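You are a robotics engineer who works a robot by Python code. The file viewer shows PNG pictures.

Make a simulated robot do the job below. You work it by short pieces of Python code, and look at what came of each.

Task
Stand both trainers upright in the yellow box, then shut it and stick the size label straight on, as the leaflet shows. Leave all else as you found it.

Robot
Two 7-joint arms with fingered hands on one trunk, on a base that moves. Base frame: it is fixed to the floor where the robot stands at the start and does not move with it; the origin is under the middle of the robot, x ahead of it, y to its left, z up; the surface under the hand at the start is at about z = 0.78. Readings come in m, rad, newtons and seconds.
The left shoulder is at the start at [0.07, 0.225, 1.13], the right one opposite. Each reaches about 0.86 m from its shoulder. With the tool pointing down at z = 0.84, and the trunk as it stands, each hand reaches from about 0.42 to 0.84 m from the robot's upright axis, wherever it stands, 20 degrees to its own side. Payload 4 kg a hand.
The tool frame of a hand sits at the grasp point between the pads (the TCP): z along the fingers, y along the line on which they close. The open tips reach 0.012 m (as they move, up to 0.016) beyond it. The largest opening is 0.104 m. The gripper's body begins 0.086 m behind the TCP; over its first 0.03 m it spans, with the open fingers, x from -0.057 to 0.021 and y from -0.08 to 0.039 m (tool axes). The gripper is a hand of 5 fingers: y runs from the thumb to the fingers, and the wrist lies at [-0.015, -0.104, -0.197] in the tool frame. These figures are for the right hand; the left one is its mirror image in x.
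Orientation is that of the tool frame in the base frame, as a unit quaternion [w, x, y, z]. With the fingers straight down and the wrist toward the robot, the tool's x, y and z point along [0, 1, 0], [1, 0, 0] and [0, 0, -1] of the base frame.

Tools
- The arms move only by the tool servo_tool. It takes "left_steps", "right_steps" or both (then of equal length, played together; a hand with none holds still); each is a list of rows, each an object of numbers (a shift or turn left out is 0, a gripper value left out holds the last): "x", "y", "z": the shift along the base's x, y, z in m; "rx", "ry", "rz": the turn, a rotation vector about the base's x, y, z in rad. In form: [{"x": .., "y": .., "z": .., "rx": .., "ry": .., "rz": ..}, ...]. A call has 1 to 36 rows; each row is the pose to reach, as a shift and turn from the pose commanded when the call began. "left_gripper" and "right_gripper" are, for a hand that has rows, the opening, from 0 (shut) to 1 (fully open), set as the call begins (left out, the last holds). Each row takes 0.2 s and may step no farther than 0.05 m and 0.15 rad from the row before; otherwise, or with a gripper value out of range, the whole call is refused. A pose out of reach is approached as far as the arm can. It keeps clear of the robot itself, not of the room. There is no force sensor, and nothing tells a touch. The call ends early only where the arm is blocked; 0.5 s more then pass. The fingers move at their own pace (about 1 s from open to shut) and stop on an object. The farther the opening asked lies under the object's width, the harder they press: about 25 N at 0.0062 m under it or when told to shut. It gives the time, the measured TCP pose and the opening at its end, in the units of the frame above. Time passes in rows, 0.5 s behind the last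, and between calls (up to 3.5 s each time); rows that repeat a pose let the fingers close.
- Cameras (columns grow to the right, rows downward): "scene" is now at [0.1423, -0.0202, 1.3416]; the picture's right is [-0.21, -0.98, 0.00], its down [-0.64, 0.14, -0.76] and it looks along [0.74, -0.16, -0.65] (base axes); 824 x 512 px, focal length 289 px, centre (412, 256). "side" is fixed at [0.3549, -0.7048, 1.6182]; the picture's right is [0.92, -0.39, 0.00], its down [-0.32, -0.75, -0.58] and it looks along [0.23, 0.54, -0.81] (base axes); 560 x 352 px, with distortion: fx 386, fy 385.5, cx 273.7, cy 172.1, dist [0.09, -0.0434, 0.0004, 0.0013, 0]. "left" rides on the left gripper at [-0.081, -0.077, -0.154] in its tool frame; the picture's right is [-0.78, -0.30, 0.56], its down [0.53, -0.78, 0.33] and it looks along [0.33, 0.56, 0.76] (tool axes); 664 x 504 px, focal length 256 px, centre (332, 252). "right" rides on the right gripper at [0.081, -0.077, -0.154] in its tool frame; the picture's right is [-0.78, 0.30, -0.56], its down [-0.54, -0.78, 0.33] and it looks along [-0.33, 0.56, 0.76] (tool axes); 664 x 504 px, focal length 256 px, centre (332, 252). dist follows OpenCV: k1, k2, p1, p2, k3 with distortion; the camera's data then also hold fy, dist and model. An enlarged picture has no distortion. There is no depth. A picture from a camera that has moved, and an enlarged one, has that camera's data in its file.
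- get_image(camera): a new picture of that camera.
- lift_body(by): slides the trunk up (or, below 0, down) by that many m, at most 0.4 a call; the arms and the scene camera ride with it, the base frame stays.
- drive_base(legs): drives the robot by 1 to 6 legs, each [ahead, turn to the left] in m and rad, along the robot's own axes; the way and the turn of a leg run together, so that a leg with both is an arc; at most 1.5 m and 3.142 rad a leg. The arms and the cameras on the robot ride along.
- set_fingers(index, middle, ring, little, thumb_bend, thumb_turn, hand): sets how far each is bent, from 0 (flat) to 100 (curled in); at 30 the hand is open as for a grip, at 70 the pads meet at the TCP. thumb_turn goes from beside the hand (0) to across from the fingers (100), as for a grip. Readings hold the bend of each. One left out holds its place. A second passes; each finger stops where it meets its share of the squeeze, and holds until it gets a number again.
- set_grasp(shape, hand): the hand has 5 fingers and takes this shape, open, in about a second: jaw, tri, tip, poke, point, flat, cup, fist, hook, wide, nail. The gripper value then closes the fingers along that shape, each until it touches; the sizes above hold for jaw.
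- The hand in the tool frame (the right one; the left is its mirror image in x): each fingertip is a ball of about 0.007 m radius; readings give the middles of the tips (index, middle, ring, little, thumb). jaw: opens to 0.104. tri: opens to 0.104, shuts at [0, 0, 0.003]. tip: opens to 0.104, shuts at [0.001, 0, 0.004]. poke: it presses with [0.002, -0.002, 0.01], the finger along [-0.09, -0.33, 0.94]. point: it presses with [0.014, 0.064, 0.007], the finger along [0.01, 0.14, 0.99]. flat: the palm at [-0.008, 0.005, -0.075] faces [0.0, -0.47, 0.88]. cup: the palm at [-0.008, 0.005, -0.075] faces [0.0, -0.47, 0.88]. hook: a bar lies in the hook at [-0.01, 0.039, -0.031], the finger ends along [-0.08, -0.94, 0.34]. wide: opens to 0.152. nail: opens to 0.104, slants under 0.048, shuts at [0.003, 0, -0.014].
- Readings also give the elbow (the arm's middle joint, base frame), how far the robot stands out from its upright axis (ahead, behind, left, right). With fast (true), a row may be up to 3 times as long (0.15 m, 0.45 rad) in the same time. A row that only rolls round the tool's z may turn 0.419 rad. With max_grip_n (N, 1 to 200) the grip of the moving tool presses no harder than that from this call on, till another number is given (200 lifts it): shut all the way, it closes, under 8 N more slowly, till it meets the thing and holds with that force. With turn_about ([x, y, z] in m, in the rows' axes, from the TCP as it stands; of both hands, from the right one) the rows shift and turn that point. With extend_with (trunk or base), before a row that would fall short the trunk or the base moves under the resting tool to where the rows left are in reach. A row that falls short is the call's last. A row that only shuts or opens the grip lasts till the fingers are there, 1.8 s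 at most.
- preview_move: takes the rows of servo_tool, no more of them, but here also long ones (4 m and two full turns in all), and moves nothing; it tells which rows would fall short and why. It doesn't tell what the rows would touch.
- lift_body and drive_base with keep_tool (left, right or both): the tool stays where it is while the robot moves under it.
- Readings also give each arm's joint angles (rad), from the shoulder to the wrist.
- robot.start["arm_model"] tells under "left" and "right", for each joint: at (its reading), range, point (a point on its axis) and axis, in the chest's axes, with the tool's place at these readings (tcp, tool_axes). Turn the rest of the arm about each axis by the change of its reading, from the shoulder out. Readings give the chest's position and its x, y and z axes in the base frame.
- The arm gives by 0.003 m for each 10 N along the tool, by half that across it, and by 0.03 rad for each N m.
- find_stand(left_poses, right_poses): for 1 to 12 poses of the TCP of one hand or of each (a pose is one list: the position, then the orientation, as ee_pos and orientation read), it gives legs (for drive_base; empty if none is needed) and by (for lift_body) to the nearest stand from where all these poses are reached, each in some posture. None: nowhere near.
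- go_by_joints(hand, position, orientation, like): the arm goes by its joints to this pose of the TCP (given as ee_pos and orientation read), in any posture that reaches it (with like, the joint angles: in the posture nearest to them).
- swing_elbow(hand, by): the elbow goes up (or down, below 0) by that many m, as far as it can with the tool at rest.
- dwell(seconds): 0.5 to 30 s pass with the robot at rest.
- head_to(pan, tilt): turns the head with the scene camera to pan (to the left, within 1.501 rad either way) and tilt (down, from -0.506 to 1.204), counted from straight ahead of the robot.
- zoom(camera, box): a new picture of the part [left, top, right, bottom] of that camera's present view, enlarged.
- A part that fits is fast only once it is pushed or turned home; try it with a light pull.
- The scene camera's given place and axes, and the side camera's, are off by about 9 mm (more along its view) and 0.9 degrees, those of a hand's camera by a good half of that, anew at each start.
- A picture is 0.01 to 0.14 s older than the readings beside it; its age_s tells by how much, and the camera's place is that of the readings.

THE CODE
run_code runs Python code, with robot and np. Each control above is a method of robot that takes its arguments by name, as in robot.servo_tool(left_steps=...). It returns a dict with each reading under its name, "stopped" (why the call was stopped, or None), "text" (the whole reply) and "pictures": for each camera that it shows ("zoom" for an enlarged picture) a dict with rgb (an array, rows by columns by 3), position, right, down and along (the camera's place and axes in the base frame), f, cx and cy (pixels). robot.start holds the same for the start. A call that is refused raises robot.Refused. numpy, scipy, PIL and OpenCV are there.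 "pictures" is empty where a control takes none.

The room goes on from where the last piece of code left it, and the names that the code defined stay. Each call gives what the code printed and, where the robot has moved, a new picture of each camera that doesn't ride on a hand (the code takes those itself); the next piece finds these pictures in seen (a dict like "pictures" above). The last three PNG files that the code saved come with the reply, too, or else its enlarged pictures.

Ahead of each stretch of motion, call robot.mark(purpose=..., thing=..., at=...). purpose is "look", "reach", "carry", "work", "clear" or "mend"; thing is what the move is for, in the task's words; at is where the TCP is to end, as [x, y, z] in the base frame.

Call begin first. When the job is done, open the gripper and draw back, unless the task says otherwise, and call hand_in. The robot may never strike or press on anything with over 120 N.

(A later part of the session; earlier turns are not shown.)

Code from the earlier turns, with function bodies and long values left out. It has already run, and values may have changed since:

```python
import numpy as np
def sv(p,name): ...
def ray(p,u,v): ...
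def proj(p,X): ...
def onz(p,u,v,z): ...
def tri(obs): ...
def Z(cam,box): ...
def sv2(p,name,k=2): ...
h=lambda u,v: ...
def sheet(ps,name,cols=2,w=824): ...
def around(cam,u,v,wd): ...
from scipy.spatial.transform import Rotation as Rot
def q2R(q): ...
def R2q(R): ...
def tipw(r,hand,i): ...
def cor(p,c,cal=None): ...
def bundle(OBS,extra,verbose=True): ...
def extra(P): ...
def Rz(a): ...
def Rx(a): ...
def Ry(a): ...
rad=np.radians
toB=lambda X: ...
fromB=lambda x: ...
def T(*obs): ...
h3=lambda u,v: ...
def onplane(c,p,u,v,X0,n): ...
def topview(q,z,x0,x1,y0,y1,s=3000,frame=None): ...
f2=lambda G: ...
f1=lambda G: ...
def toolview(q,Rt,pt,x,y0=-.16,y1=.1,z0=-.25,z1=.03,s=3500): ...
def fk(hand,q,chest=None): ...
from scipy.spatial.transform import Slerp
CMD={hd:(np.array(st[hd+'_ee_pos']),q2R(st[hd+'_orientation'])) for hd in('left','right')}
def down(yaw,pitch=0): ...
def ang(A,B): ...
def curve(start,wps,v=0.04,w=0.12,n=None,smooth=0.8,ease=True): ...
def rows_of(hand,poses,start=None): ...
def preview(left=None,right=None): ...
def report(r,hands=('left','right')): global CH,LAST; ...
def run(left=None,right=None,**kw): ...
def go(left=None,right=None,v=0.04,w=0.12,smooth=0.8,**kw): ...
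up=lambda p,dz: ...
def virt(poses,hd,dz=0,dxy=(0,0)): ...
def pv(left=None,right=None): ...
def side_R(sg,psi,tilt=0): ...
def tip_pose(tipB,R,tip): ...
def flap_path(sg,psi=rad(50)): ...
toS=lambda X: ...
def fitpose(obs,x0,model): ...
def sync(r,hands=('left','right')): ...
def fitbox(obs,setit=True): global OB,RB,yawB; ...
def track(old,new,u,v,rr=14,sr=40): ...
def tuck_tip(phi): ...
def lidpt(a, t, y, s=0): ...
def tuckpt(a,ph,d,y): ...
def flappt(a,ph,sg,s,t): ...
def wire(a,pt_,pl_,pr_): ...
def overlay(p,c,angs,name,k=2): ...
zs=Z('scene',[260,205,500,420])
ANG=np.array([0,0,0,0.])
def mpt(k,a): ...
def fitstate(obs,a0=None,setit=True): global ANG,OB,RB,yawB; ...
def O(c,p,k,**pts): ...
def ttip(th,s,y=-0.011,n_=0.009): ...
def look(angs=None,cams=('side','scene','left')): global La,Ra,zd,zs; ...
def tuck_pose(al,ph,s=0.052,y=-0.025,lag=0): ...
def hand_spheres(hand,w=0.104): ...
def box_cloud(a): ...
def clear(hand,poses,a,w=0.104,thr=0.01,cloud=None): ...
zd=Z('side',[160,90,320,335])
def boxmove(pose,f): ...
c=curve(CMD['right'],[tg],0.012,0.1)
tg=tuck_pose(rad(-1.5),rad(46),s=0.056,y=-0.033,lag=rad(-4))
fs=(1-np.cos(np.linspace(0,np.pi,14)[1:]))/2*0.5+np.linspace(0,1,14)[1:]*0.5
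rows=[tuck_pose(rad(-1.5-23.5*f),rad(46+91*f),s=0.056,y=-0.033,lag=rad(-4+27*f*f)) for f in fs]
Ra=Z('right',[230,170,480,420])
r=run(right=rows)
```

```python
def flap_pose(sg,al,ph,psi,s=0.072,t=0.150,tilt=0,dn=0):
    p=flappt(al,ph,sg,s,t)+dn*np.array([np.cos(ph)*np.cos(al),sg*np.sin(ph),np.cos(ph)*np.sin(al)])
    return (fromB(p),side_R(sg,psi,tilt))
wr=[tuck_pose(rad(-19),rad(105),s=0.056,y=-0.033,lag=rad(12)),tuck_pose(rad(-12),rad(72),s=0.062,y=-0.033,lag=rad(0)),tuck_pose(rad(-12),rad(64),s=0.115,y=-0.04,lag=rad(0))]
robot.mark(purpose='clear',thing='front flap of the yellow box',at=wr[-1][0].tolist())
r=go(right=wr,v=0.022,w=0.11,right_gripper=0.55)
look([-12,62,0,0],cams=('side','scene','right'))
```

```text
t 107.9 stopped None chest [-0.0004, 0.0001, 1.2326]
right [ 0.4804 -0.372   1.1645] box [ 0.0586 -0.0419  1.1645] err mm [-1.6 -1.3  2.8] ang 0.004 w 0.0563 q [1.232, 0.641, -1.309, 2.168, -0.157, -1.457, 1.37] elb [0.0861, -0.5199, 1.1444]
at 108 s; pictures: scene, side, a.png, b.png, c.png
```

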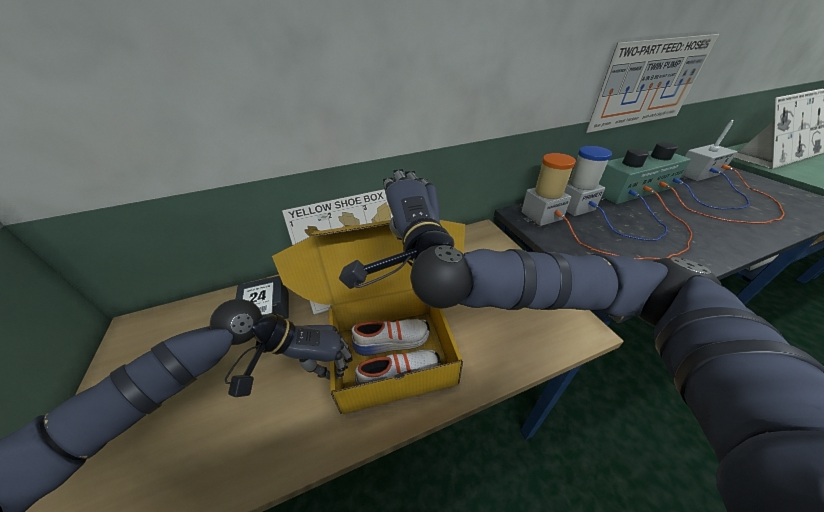

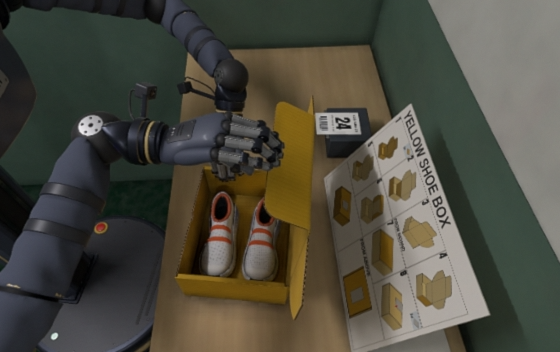

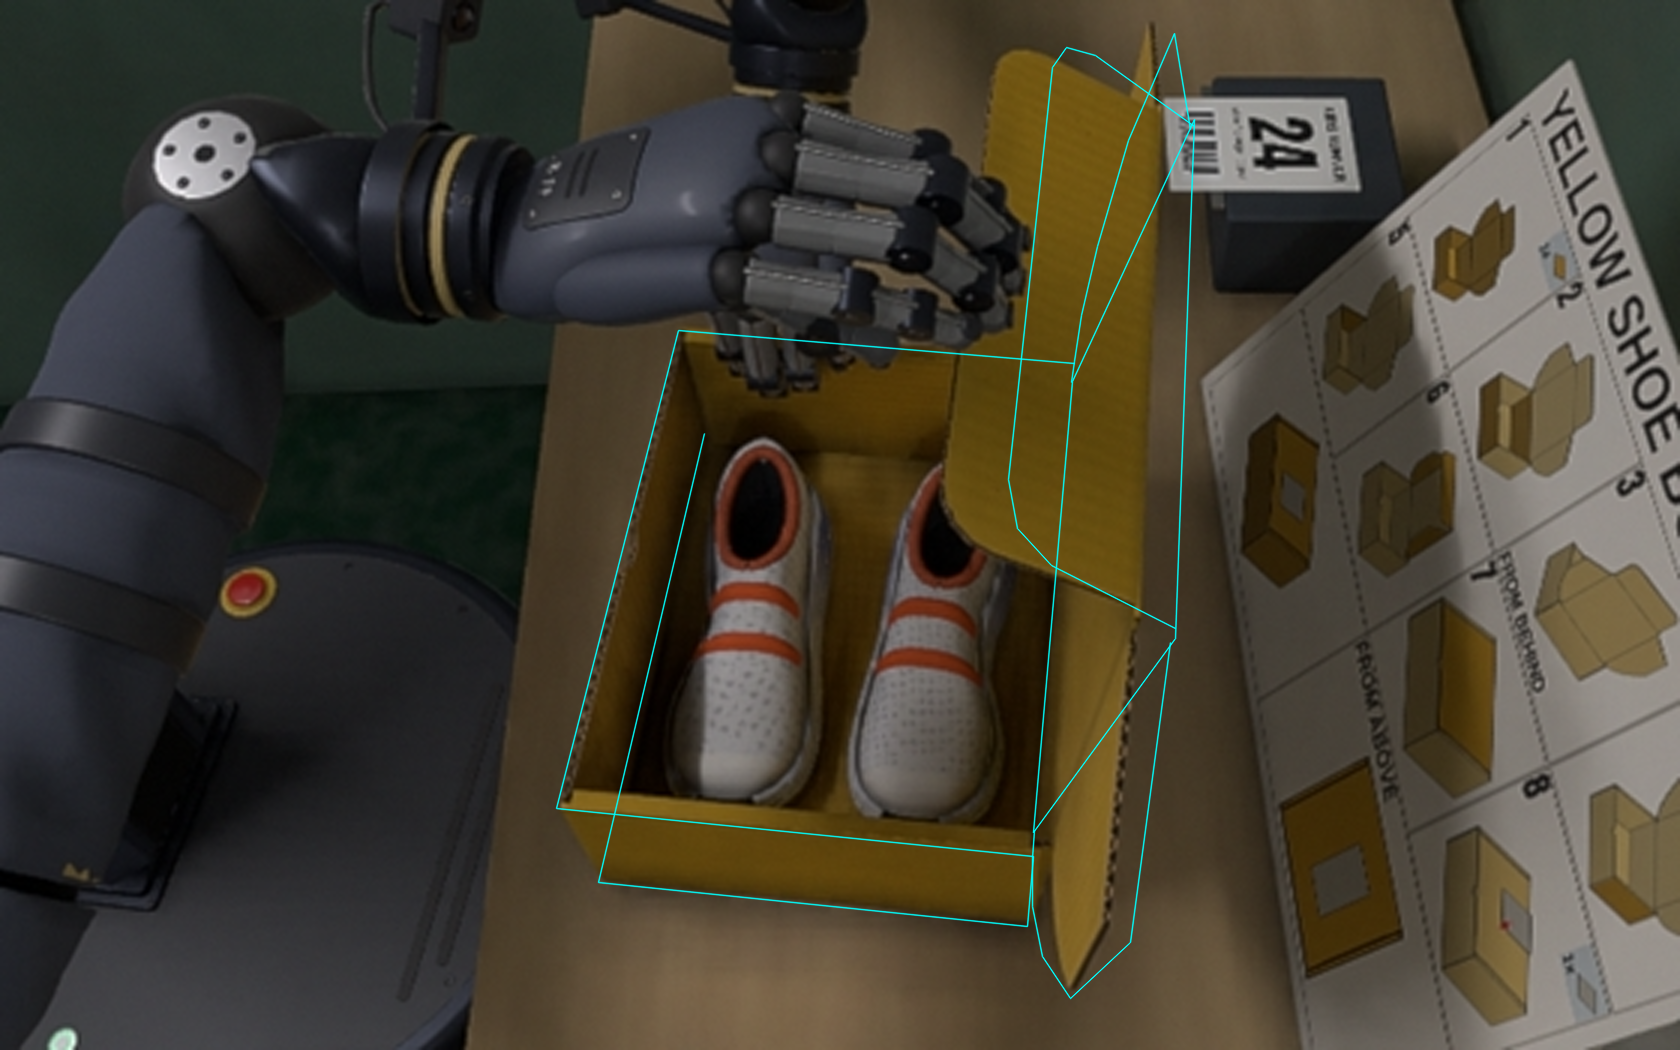

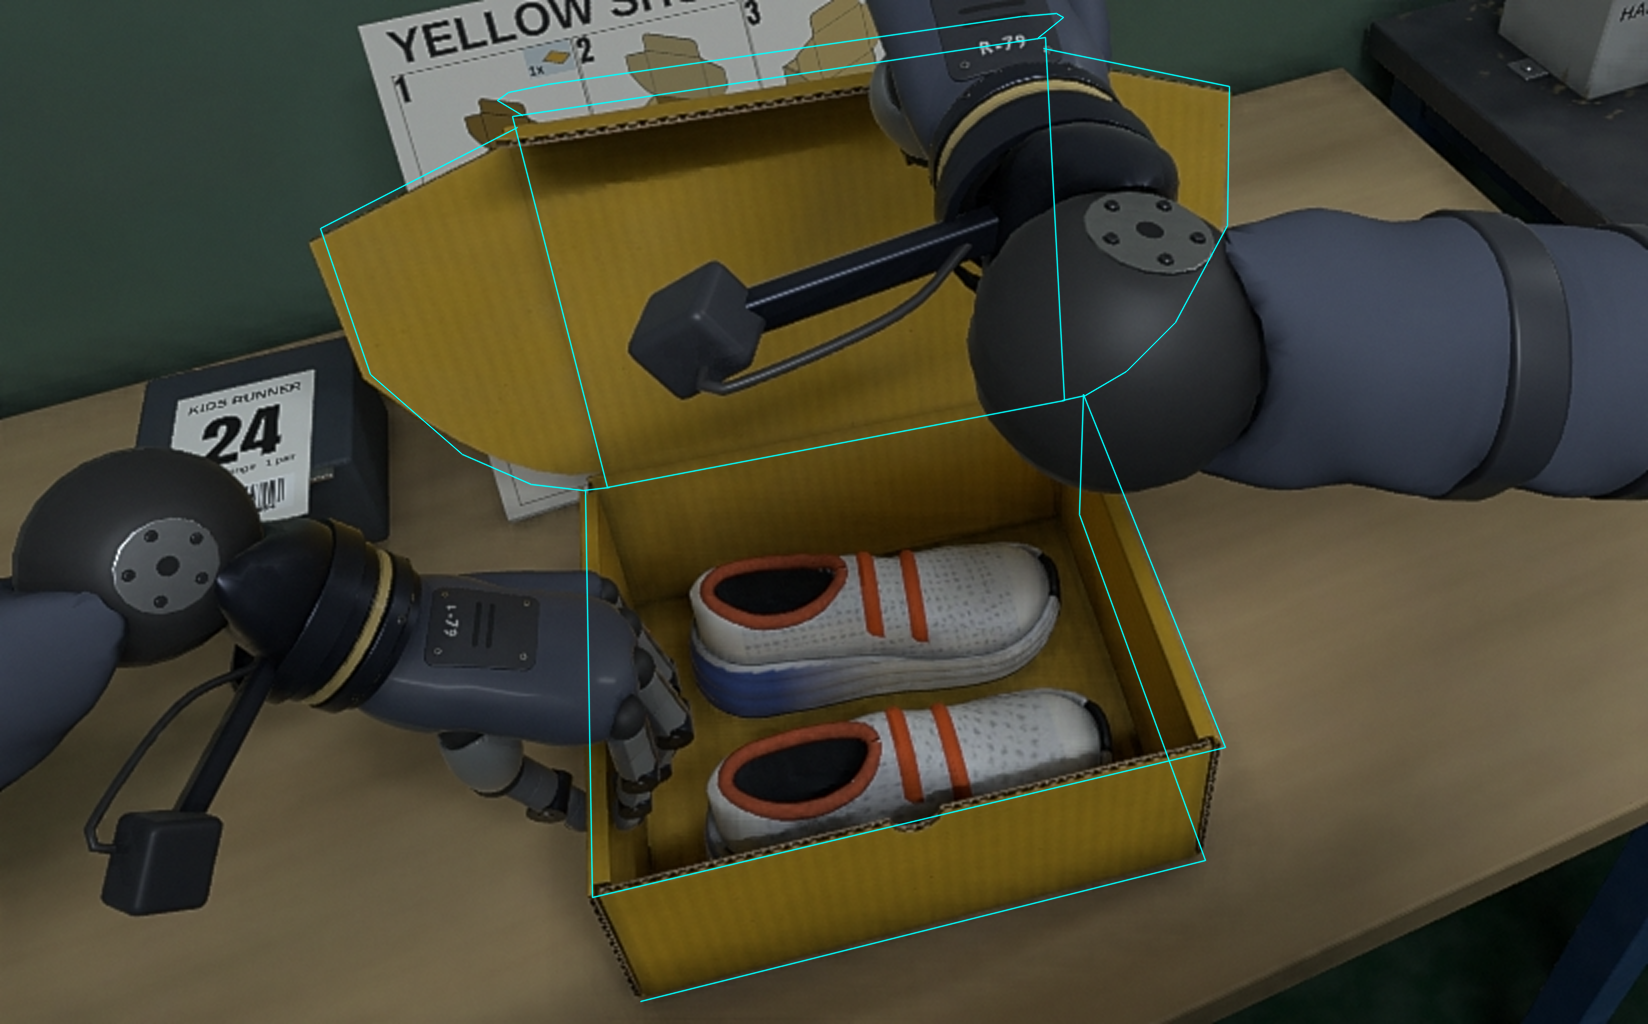

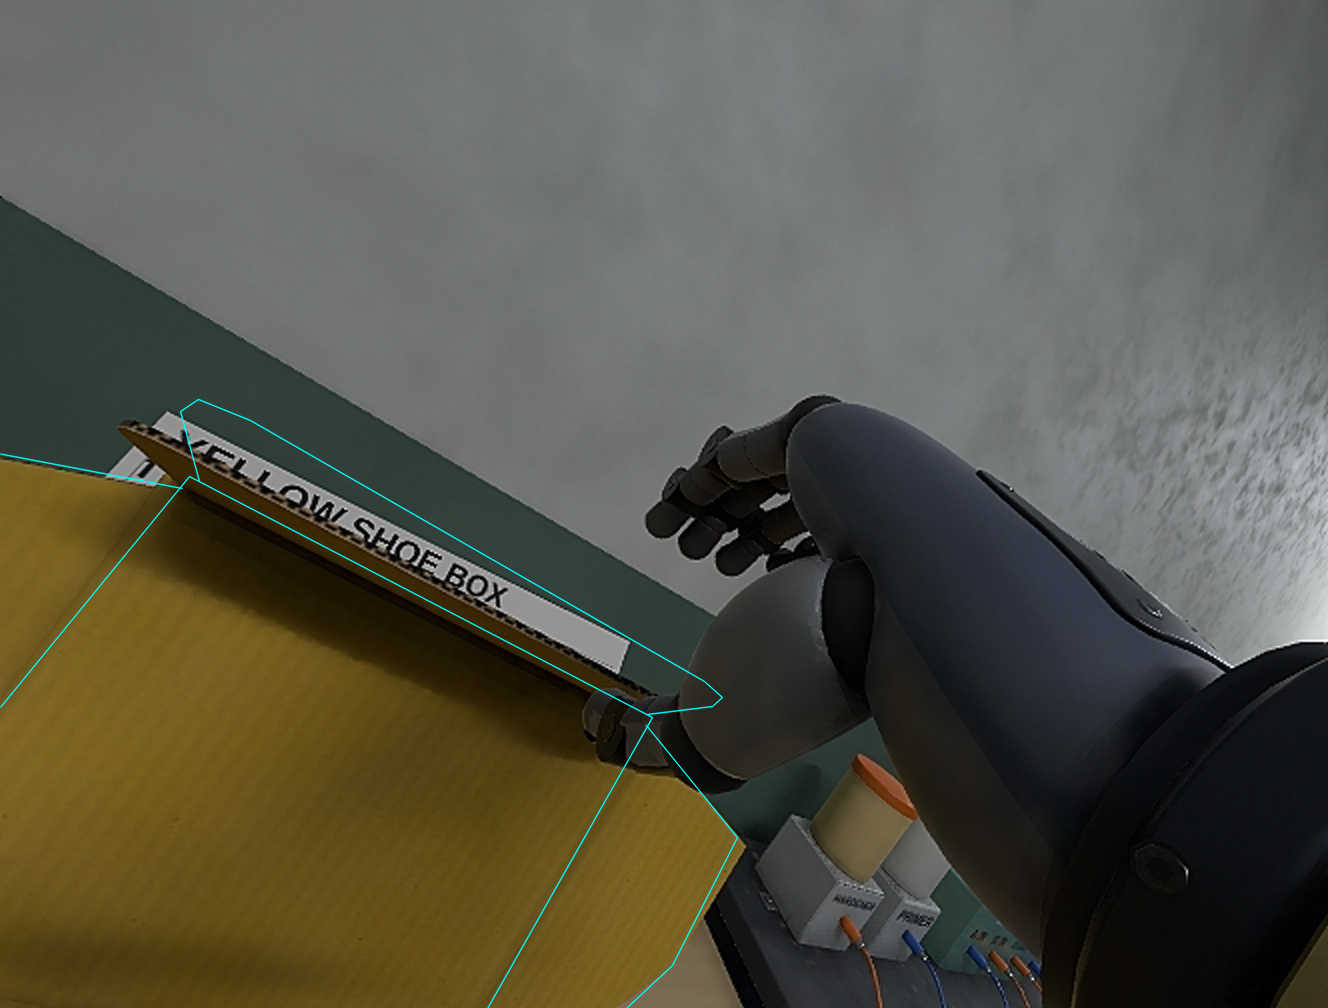

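```python
HX=0.108
fitstate(O('scene',zs,2,FRo=(1219,741),FRB=(1203,856),FLo=(589,897),FRi=(1196,742),fLt=(309,243),fLl=(363,382),fRt=(1231,94),tuck=(700,112))
 +O('side',zd,3,FRo=(561,804),FRB=(603,880),FLo=(683,331),fLt=(1152,24),lidR=(1138,612),fRt=(1106,920),fRl=(1071,990),tuck=(952,400))
 +O('right',Ra,2,fRt=(746,845),tuck=(400,568)),[-7,70,0,0])
al0=ANG[0]
def flap_in(sg):
    return [flap_pose(sg,al0,0,rad(72),s=0.135),flap_pose(sg,al0,0,rad(76),s=0.072)]
pl,Rl=CMD['left'];sl=Slerp([0,1],Rot.from_matrix([Rl,flap_in(1)[0][1]]))
wl=[(up(pl,0.045),Rl),(fromB([-0.02,0.20,0.975]),sl(0.4).as_matrix()),(fromB([0.06,0.265,1.03]),sl(0.85).as_matrix())]+flap_in(1)[:1]
pr,Rr=CMD['right'];sr=Slerp([0,1],Rot.from_matrix([Rr,flap_in(-1)[0][1]]))
wr=[(fromB([0.02,-0.09,1.155]),sr(0.1).as_matrix()),(fromB([0.025,-0.20,1.10]),sr(0.5).as_matrix()),(fromB([0.07,-0.262,1.05]),sr(0.88).as_matrix())]+flap_in(-1)[:1]
print(np.degrees(ang(Rl,wl[-1][1])),np.degrees(ang(Rr,wr[-1][1])))
def foldseq(sg):
    return [flap_pose(sg,al0,rad(p),rad(q)) for p,q in((0,76),(30,56),(60,38),(93,18))]+[flap_pose(sg,rad(a),rad(93),rad(18),tilt=rad(t)) for a,t in((20,8),(45,18))]
r=pv(left=wl+foldseq(1),right=wr+foldseq(-1))
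cloud=box_cloud(ANG)
cl=curve(CMD['left'],wl,0.035,0.13);cr=curve(CMD['right'],wr,0.035,0.13,n=len(cl));print(len(cl))
clear('left',cl,ANG,0.042,cloud=cloud);print('right');clear('right',cr,ANG,0.056,cloud=cloud)
print('end');clear('left',foldseq(1)[-1:],rad([45,70,93,93]),0.01,0.02)
```

```text
res [-0.  -0.8  1.4  0.5  0.5 -0.1 -1.   1.   0.   0.8  0.2  0.5  0.4  1.  -0.9 -0.1 -0.2 -0.9  0.   1.4  1.5  0.6  0.3  0.6 -4.   0.3 -2.8  2.1  0.1
  0.2  2.6  0.3  0.8]
shift [0.0014 0.0022 0.    ] OB [ 0.4512 -0.3059] yaw -28.32 lid,tuck,L,R [-7.2 67.9 -0.3 -1. ]
129.8889219833662 94.97108672033498
    every row is in reach
21
right
end
0 [-0.049  0.118  0.941] ['tuck-thenar 19', 'flapL-index 0', 'wallL-little 9']
at 108 s; pictures: scene, side
```

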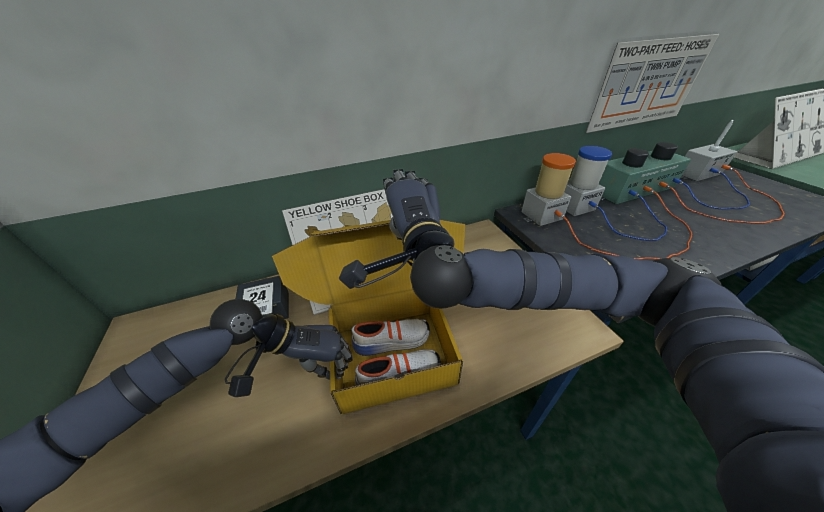

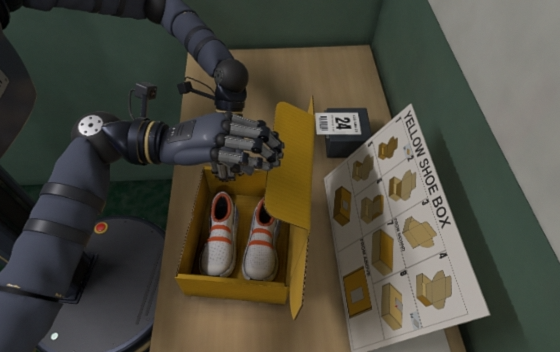

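```python
wl2=wl+flap_in(1)[1:];wr2=wr+flap_in(-1)[1:]
cl=[CMD['left']]*2+curve(CMD['left'],wl2,0.033,0.13);cr=curve(CMD['right'],wr2,0.035,0.13,n=len(cl));print(len(cl))
robot.mark(purpose='reach',thing='side flaps of the yellow box',at=cl[-1][0].tolist())
r=run(left=cl,right=cr,left_gripper=0.4,right_gripper=0.4)
look(cams=('scene','left','right'))
```

```text
25
t 113.4 stopped None chest [-0.0004, -0.0004, 1.2304]
left [ 0.6557 -0.1942  1.0337] box [0.127  0.1954 1.0337] err mm [ 0.8  1.1 -1.1] ang 0.005 w 0.0412 q [0.698, 0.799, -0.902, 1.482, -0.082, 0.176, 2.655] elb [0.4258, 0.2744, 1.0534]
right [ 0.4707 -0.5367  1.0359] box [ 0.1266 -0.1939  1.0359] err mm [-0.2  0.2  1.1] ang 0.005 w 0.04 q [0.752, 0.878, -0.909, 1.285, -0.131, 0.456, 2.775] elb [-0.0295, -0.5204, 1.0744]
at 113 s; pictures: scene, side, a.png, b.png, c.png
```

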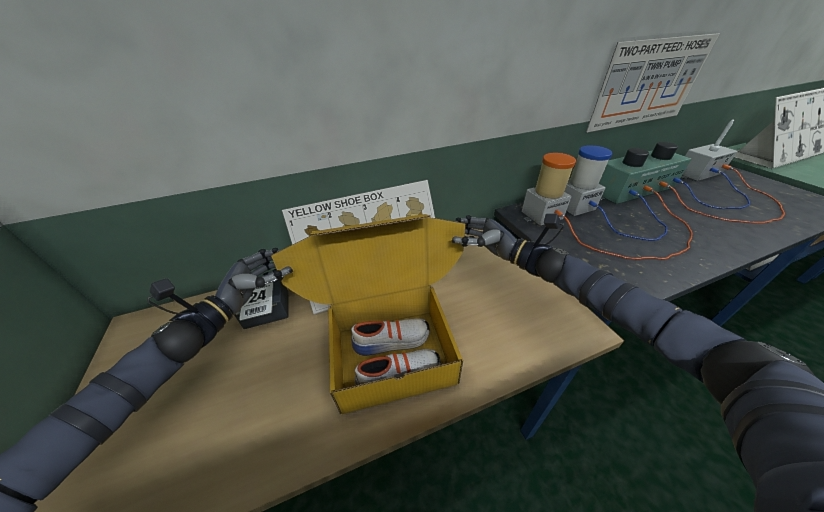

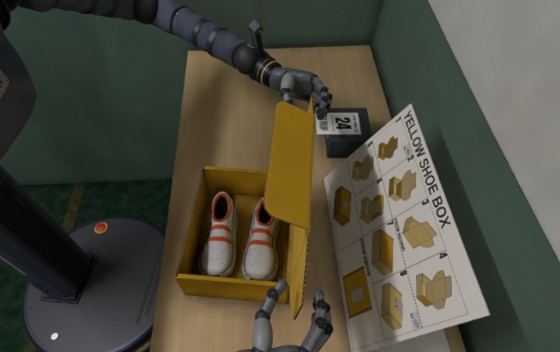

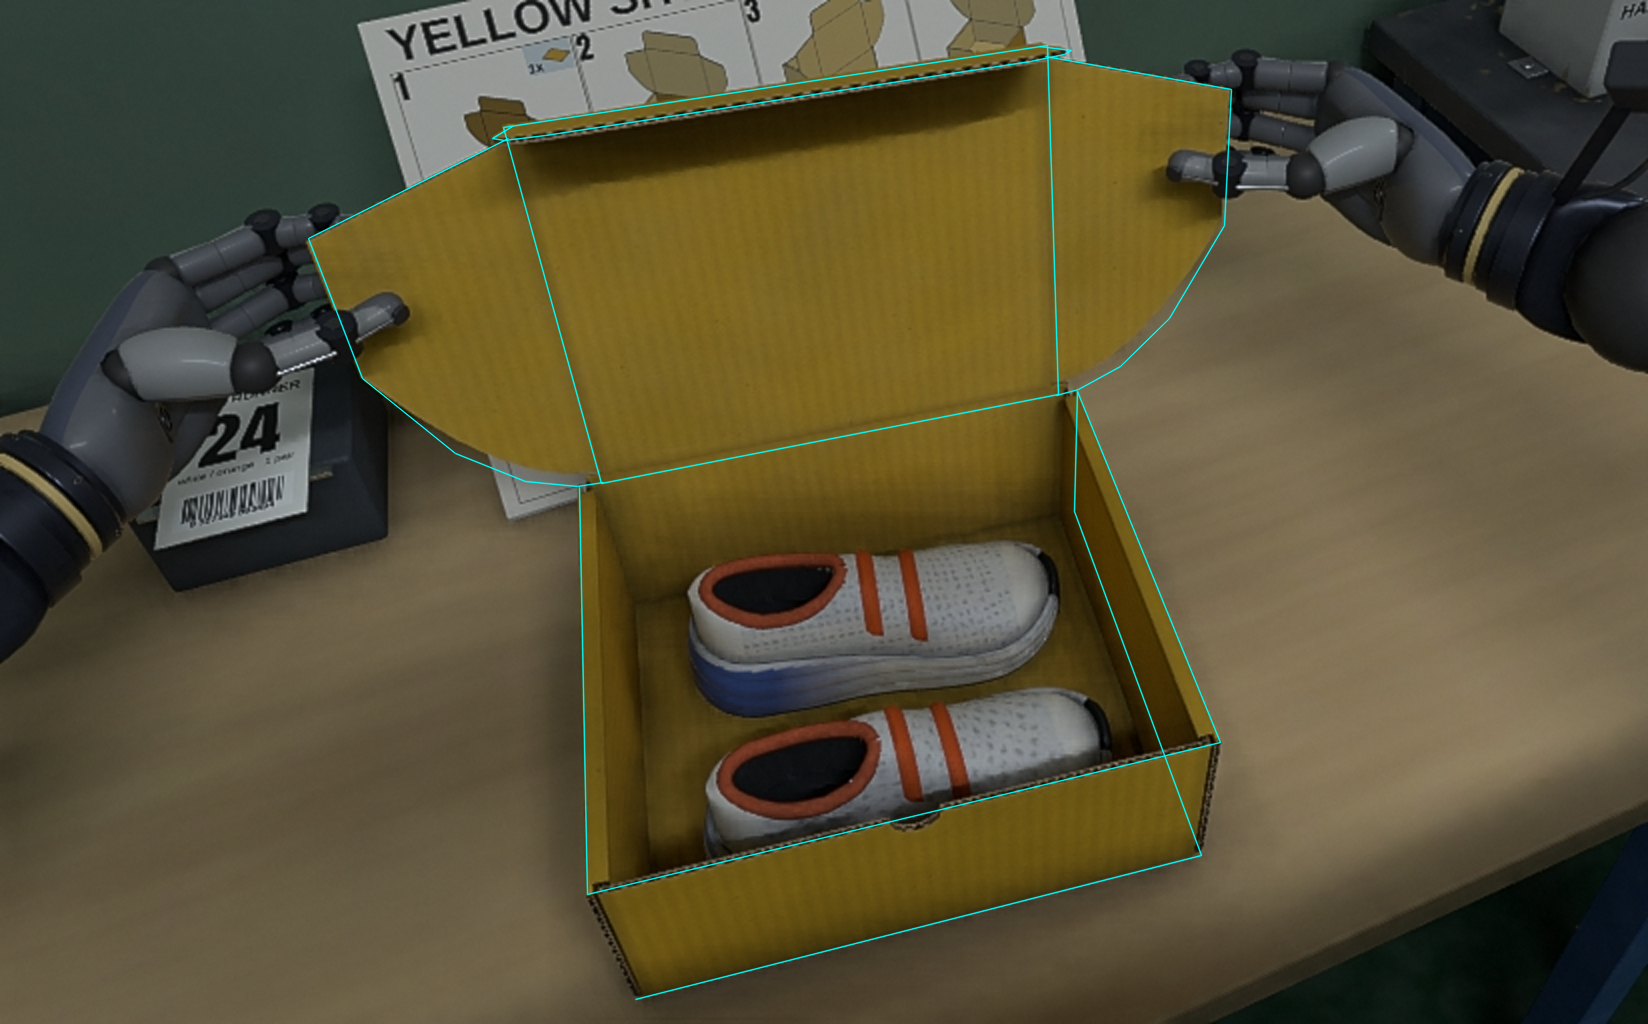

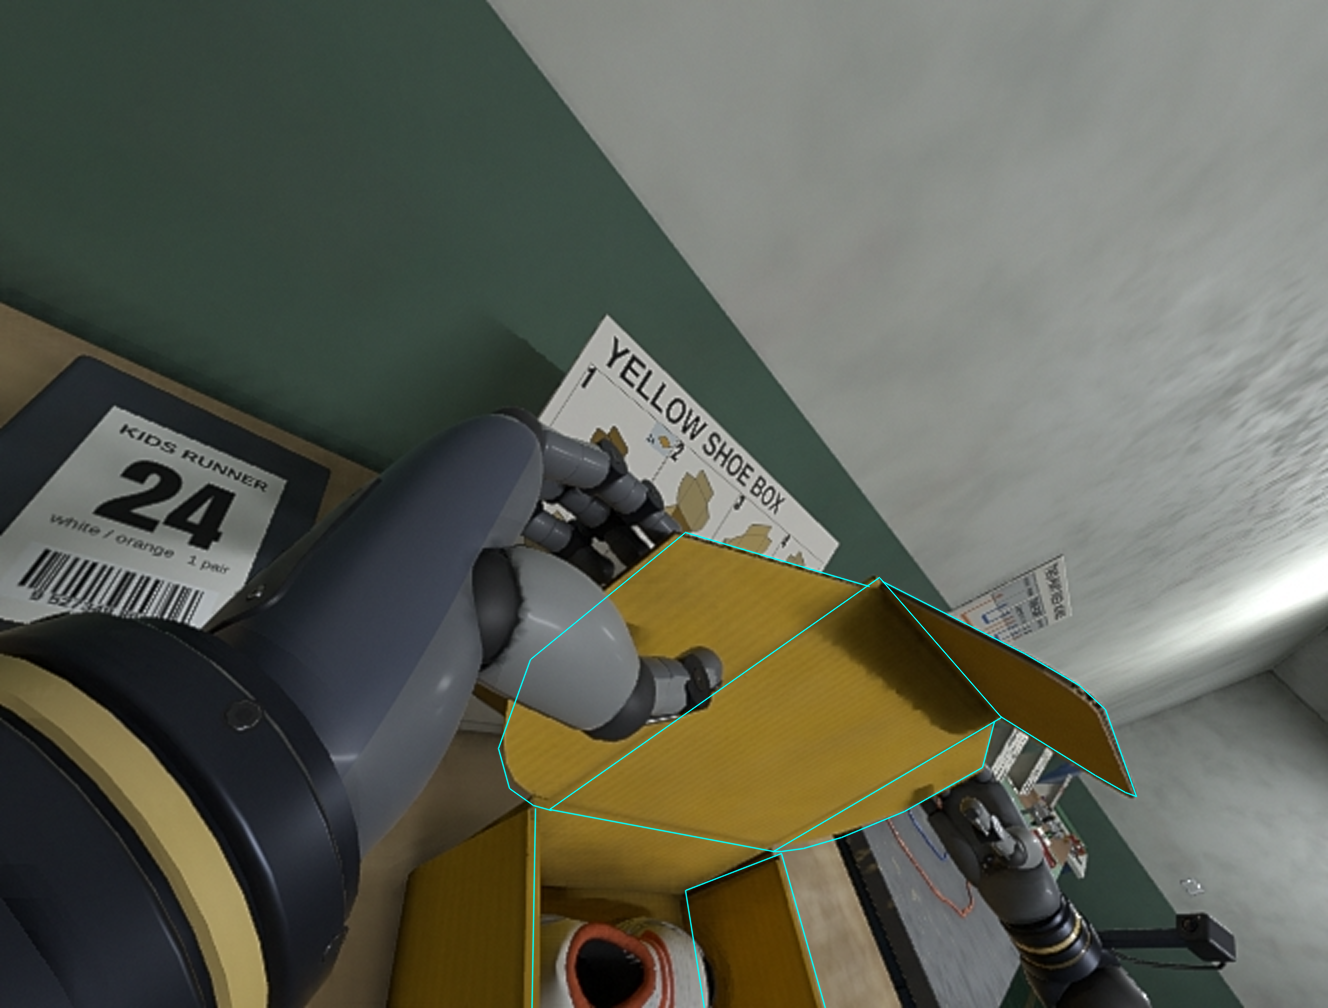

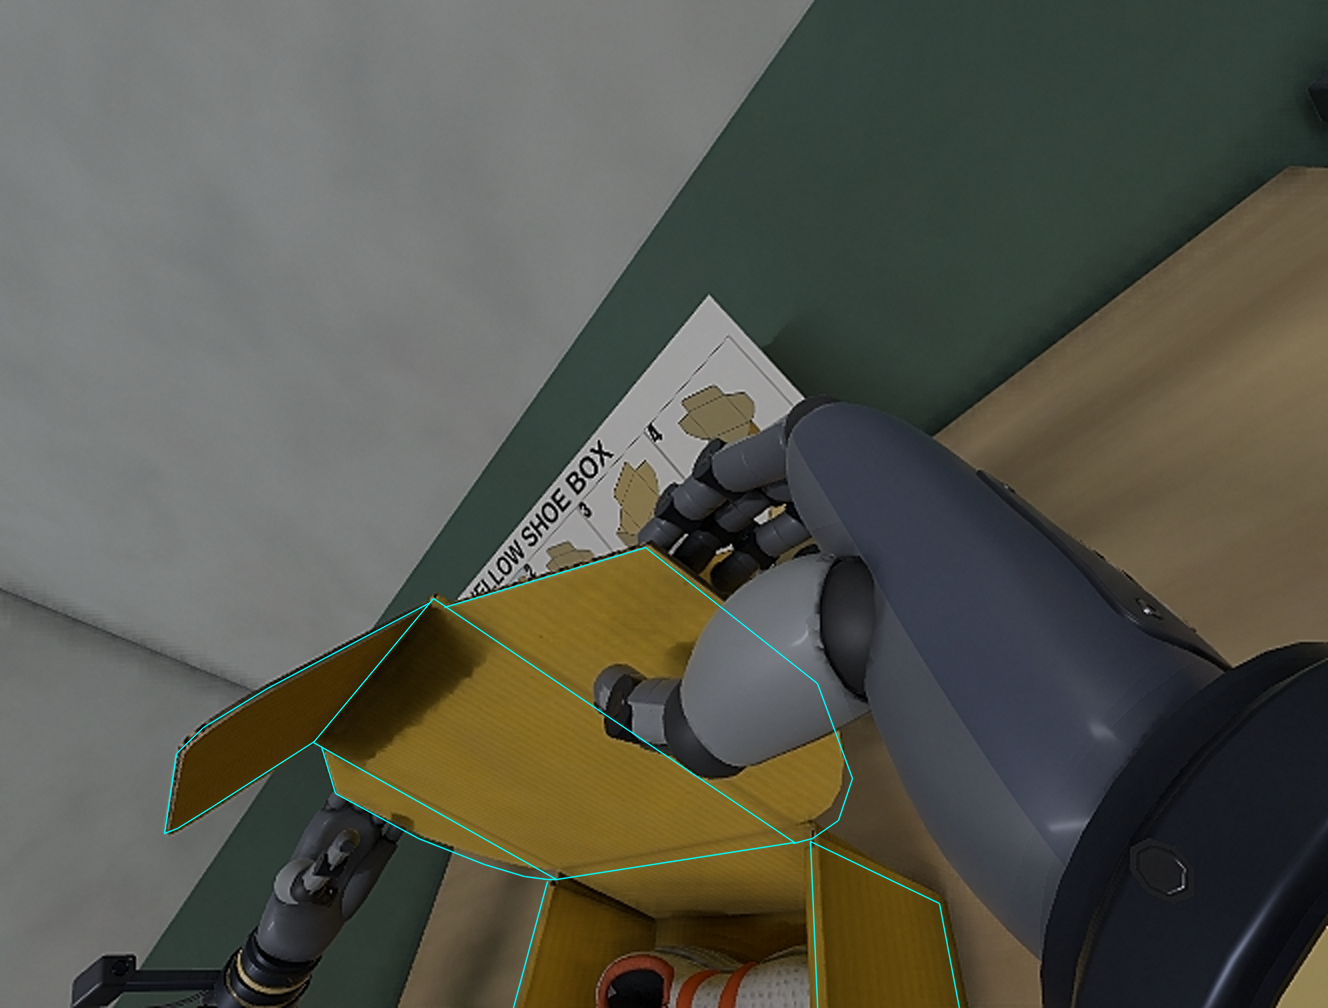

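```python
fp=lambda sg,p,q,a=al0,t=7,**k:flap_pose(sg,a,rad(p),rad(q),tilt=rad(t),**k)
robot.mark(purpose='work',thing='side flaps of the yellow box',at=fp(1,94,18)[0].tolist())
r=run(left=[fp(1,0,78,t=4),fp(1,0,80),fp(1,0,80),fp(1,0,80)],right=[fp(-1,0,78,t=4),fp(-1,0,80),fp(-1,0,80),fp(-1,0,80)],left_gripper=0,right_gripper=0,max_grip_n=18)
print(r['left_bend'],r['right_bend'],r['left_fingertips'],r['right_fingertips'])
ok=r['left_gripper_width']<0.006 and r['right_gripper_width']<0.006
if ok:
    seq=[(3,76),(9,70),(17,63),(26,57),(36,51),(46,45),(56,39),(66,33),(75,28),(83,23),(89,20),(93,18),(95,17)]
    r=run(left=[fp(1,p,q) for p,q in seq],right=[fp(-1,p,q) for p,q in seq])
    print(r['left_bend'],r['right_bend'],r['left_fingertips'],r['right_fingertips'])
look([-7,68,93*ok,93*ok],cams=('scene','side','right'))
```

```text
t 114.6 stopped None chest [-0.0001, -0.0007, 1.2304]
left [ 0.6556 -0.1942  1.0333] box [0.1269 0.1953 1.0333] err mm [ 0.7  1.1 -1.5] ang 0.004 w 0.0139 q [0.918, 0.876, -1.19, 1.461, 0.047, 0.213, 2.766] elb [0.4535, 0.2796, 1.1012]
right [ 0.47   -0.5385  1.0356] box [ 0.1269 -0.1958  1.0356] err mm [-0.9 -1.6  0.8] ang 0.007 w 0.0063 q [0.941, 0.93, -1.169, 1.244, -0.08, 0.518, 2.911] elb [-0.0208, -0.5359, 1.11]
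[64.0, 66.0, 66.0, 65.0, 65.0, 100.0] [68.0, 66.0, 66.0, 66.0, 66.0, 100.0] [[-0.006, 0.0152, 0.004], [0.011, 0.0115, 0.0045], [0.0259, 0.0128, -0.0002], [0.0432, 0.0156, -0.0122], [-0.0001, -0.0147, 0.0035]] [[0.0061, 0.0072, 0.0048], [-0.011, 0.0121, 0.004], [-0.0272, 0.0117, 0.0004], [-0.0422, 0.0143, -0.0129], [-0.0001, -0.0134, 0.0032]]
at 115 s; pictures: scene, side, a.png, b.png, c.png
```

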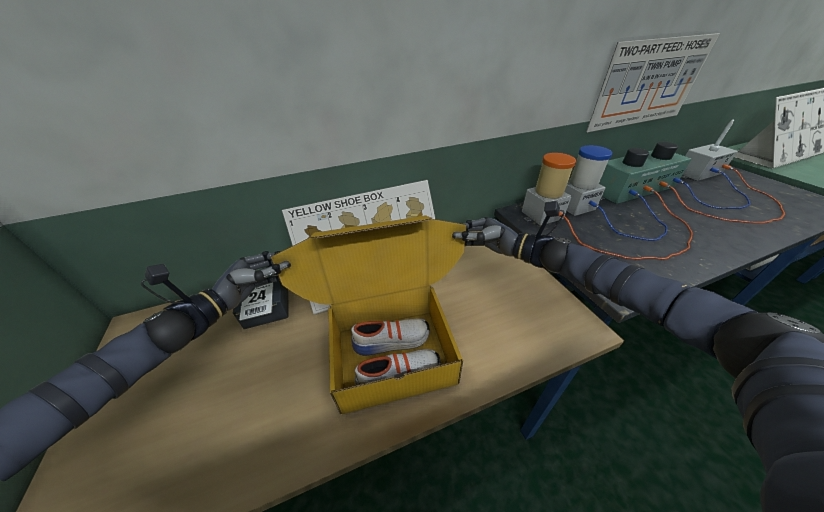

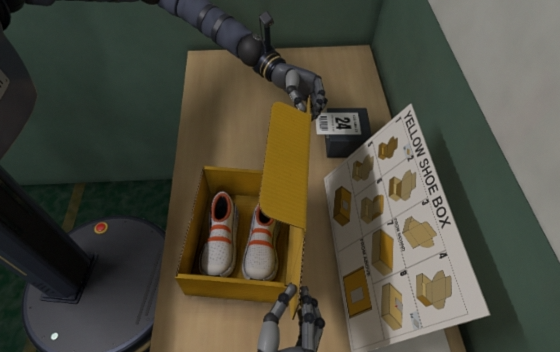

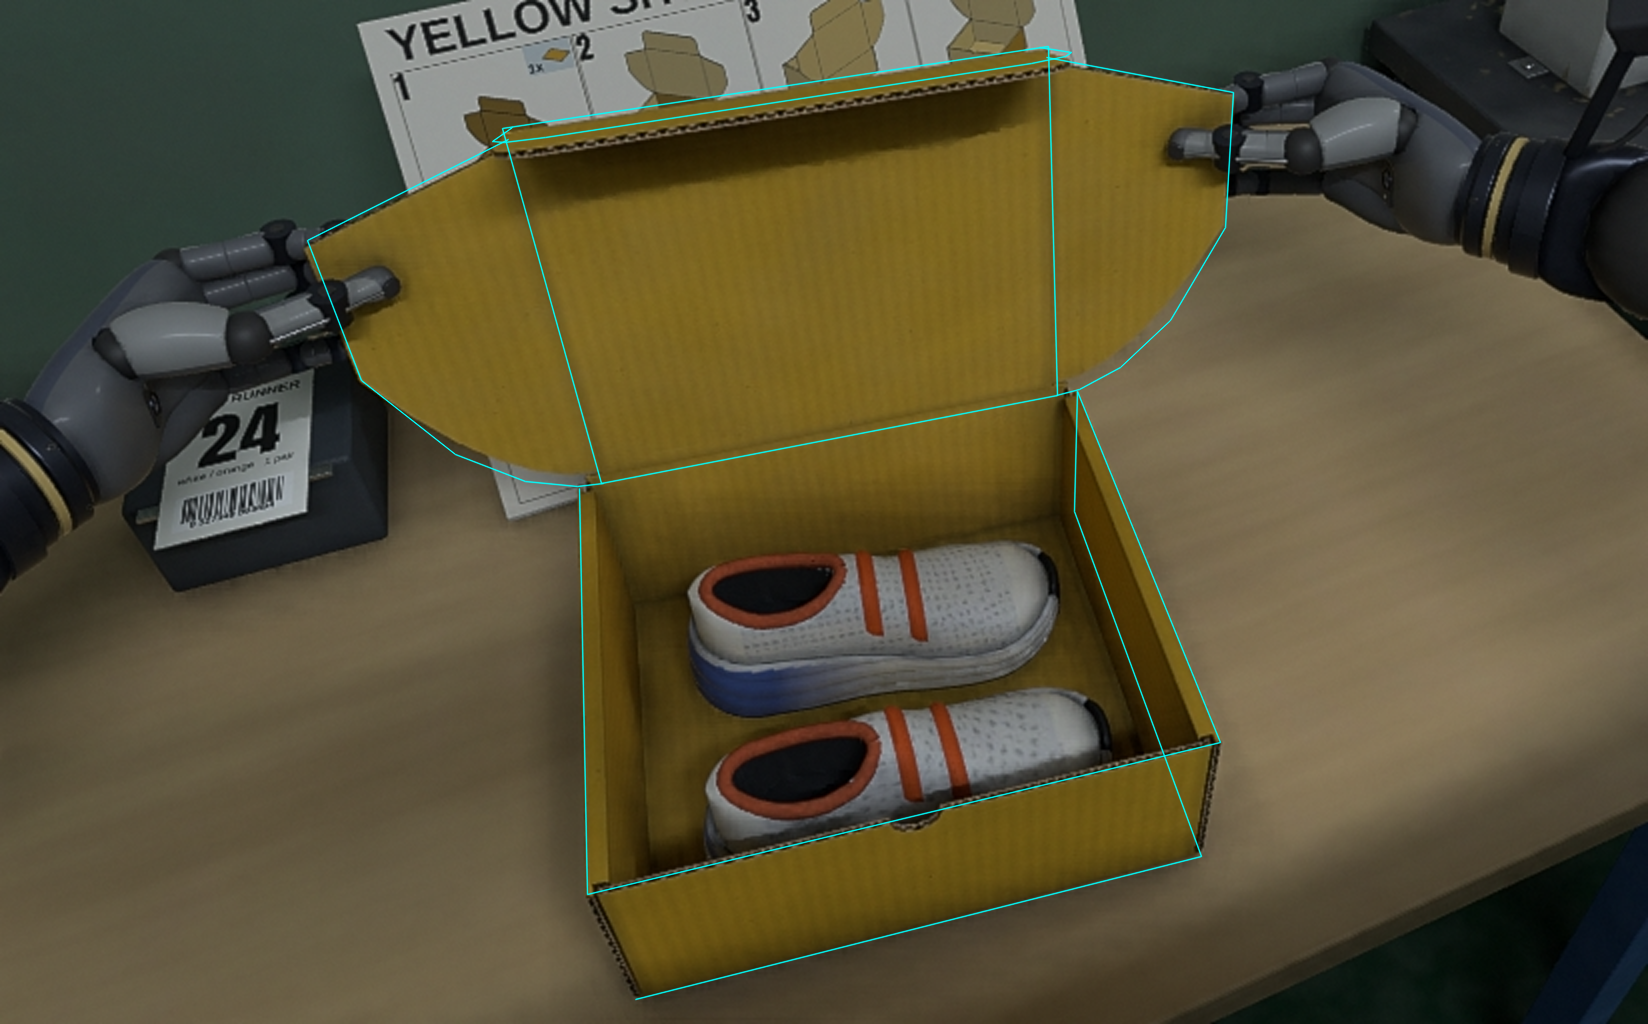

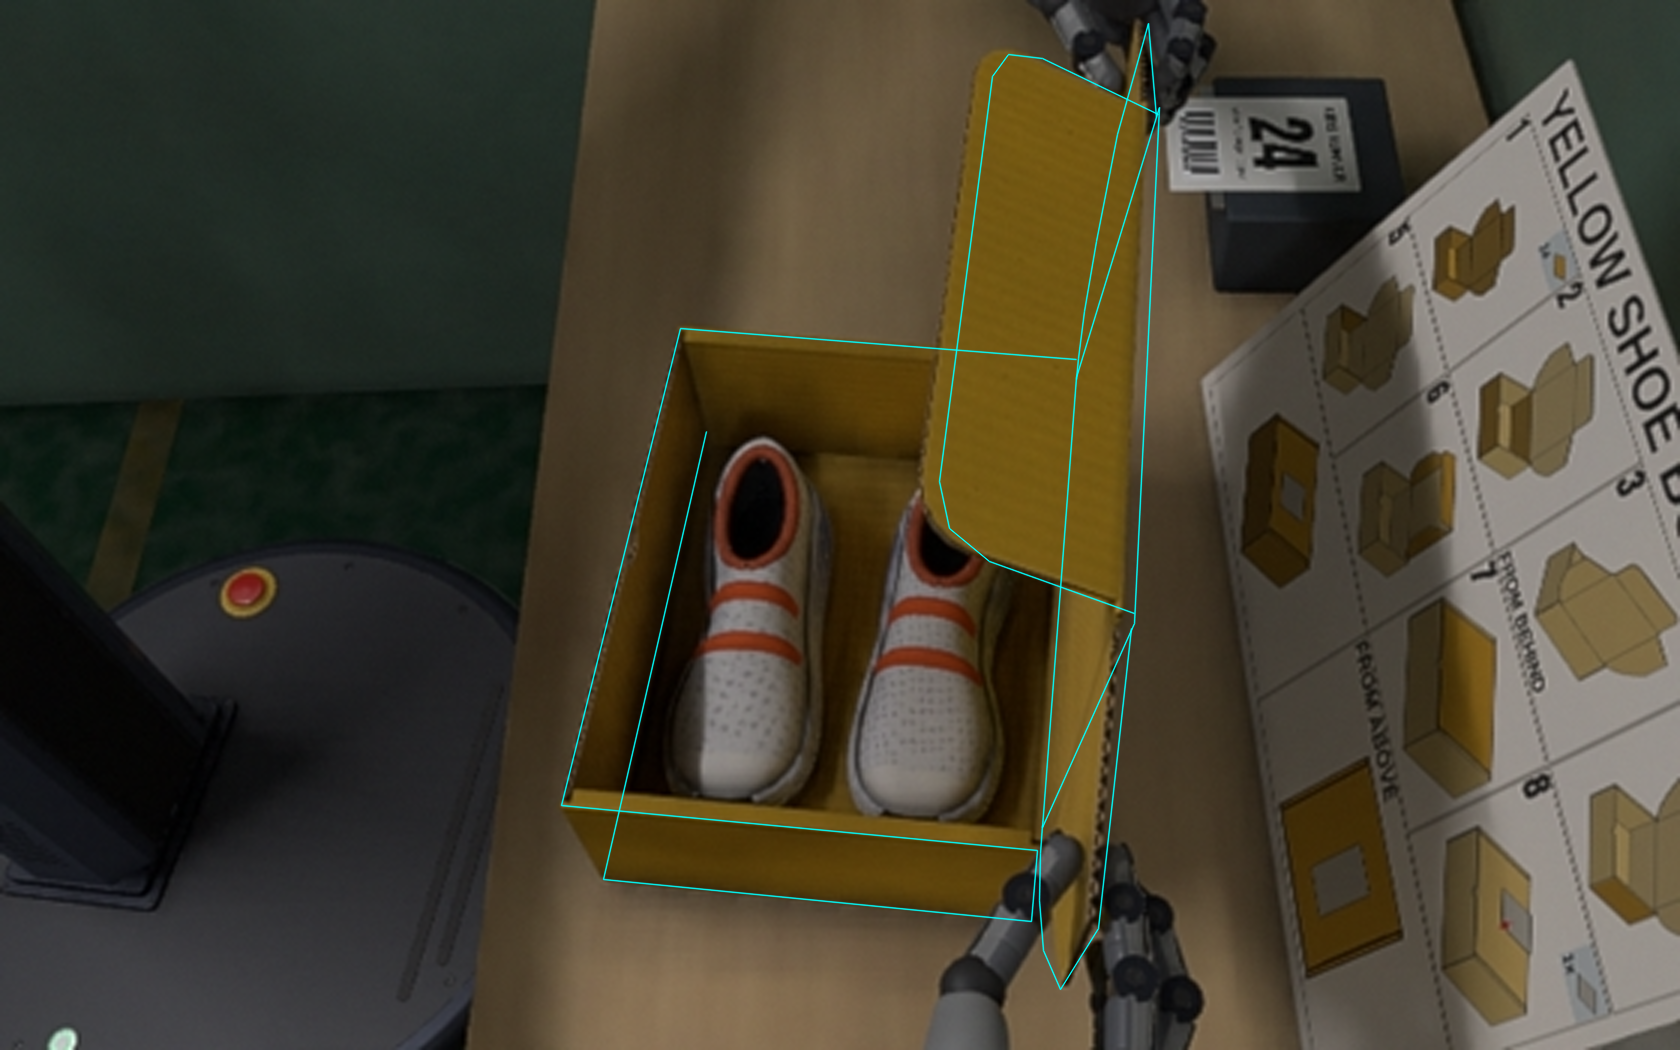

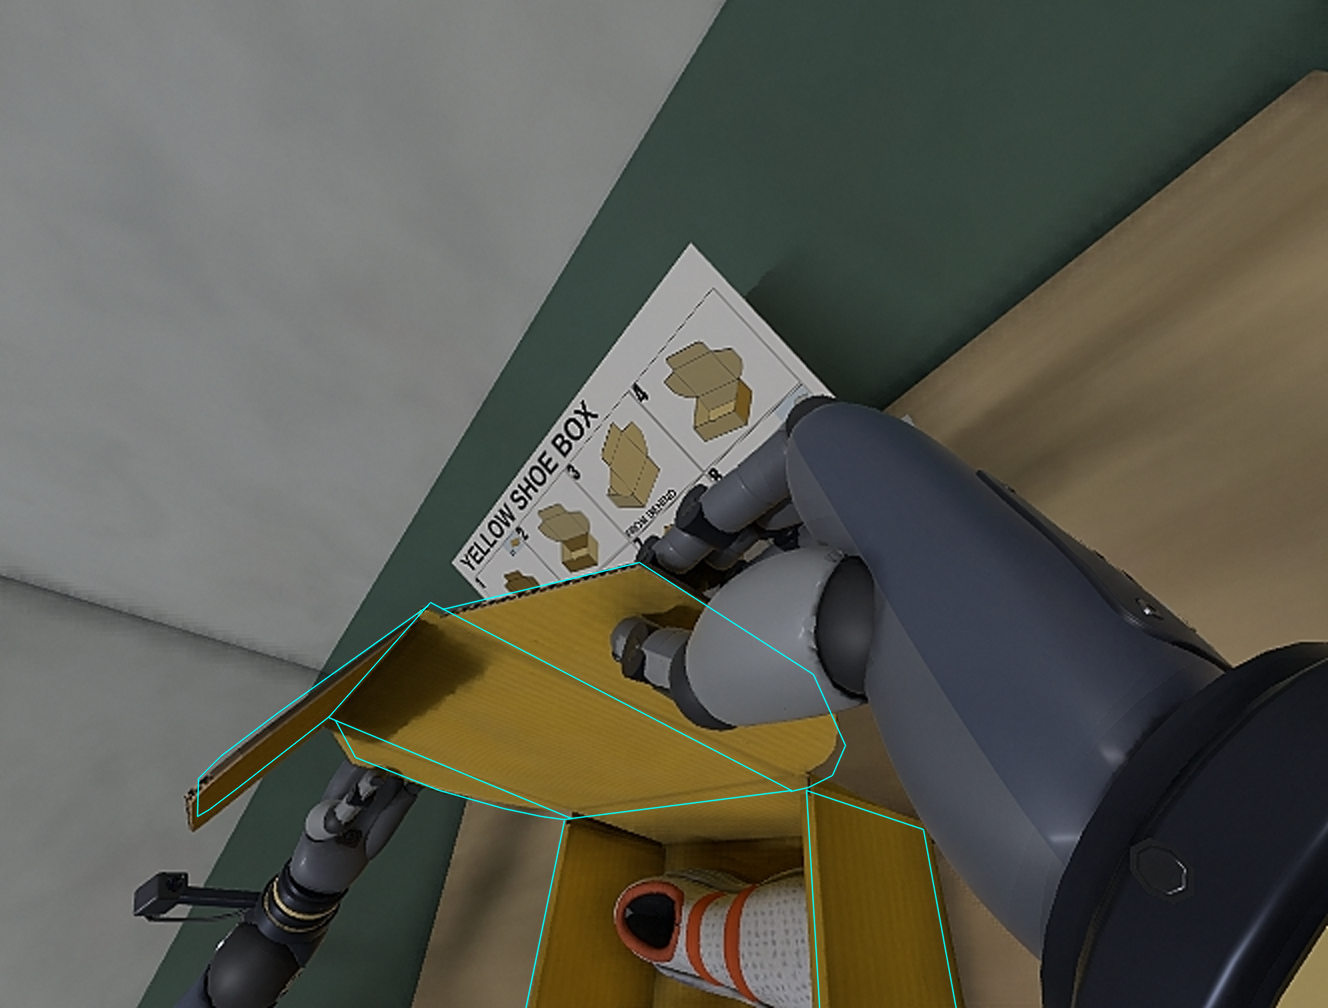

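```python
r=run(left=[CMD['left']],right=[CMD['right']],left_gripper=0,right_gripper=0,max_grip_n=22)
print(r['left_bend'],r['right_bend'],r['left_fingertips'],r['right_fingertips'])
ok=r['left_gripper_width']<0.005 and r['right_gripper_width']<0.005
if ok:
    seq=[(3,76),(9,70),(17,63),(26,57),(36,51),(46,45),(56,39),(66,33),(75,28),(83,23),(89,20),(93,18),(95,17)]
    rp=pv(left=[fp(1,p,q) for p,q in seq],right=[fp(-1,p,q) for p,q in seq])
    ok='every row' in rp['text']
if ok:
    r=run(left=[fp(1,p,q) for p,q in seq],right=[fp(-1,p,q) for p,q in seq])
    print(r['left_bend'],r['right_bend'],r['left_fingertips'],r['right_fingertips'])
look([-7,68,93*ok,93*ok],cams=('scene','side','right'))
```

```text
t 115.5 stopped None chest [0.0, -0.0007, 1.2304]
left [ 0.6557 -0.1943  1.0334] box [0.1271 0.1953 1.0334] err mm [ 0.8  1.  -1.4] ang 0.002 w 0.0 q [0.916, 0.876, -1.189, 1.459, 0.047, 0.213, 2.765] elb [0.4535, 0.2796, 1.1012]
right [ 0.4702 -0.5383  1.0351] box [ 0.1269 -0.1956  1.0351] err mm [-0.7 -1.4  0.3] ang 0.012 w 0.0 q [0.939, 0.929, -1.168, 1.243, -0.08, 0.52, 2.906] elb [-0.0208, -0.5359, 1.11]
[70.0, 70.0, 70.0, 70.0, 70.0, 100.0] [71.0, 71.0, 71.0, 71.0, 69.0, 100.0] [[-0.0063, 0.0055, 0.0038], [0.0111, 0.0064, 0.0055], [0.0285, 0.0065, 0.0008], [0.0431, 0.0078, -0.0119], [-0.0001, -0.0082, 0.0024]] [[0.009, 0.0029, 0.004], [-0.0113, 0.004, 0.0024], [-0.0264, 0.0038, 0.0022], [-0.0417, 0.0047, -0.012], [0.0009, -0.0088, 0.0034]]
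    every row is in reach
t 118.7 stopped None chest [-0.0015, -0.0008, 1.2327]
left [ 0.5569 -0.2253  1.0431] box [0.0548 0.1211 1.0431] err mm [ 1.7  5.2 -0.7] ang 0.024 w 0.0 q [0.333, 0.08, -0.754, 1.895, -0.997, -1.365, 2.55] elb [0.285, 0.1144, 0.9243]
right [ 0.4408 -0.4393  1.0443] box [ 0.0541 -0.1224  1.0443] err mm [-4.6 -5.1  0.5] ang 0.019 w 0.0 q [0.236, 0.257, -0.548, 2.035, -0.805, -1.183, 2.48] elb [-0.0046, -0.338, 0.9238]
[71.0, 70.0, 71.0, 71.0, 70.0, 100.0] [70.0, 71.0, 71.0, 72.0, 69.0, 100.0] [[-0.0051, 0.006, 0.0025], [0.0113, 0.006, 0.0038], [0.0272, 0.0049, 0.0003], [0.042, 0.0056, -0.0117], [0.0008, -0.007, 0.0029]] [[0.0066, 0.0049, 0.005], [-0.0098, 0.0051, 0.0023], [-0.0275, 0.0041, -0.0006], [-0.0417, 0.0027, -0.0128], [-0.0001, -0.0081, 0.003]]
at 119 s; pictures: scene, side, a.png, b.png, c.png
```

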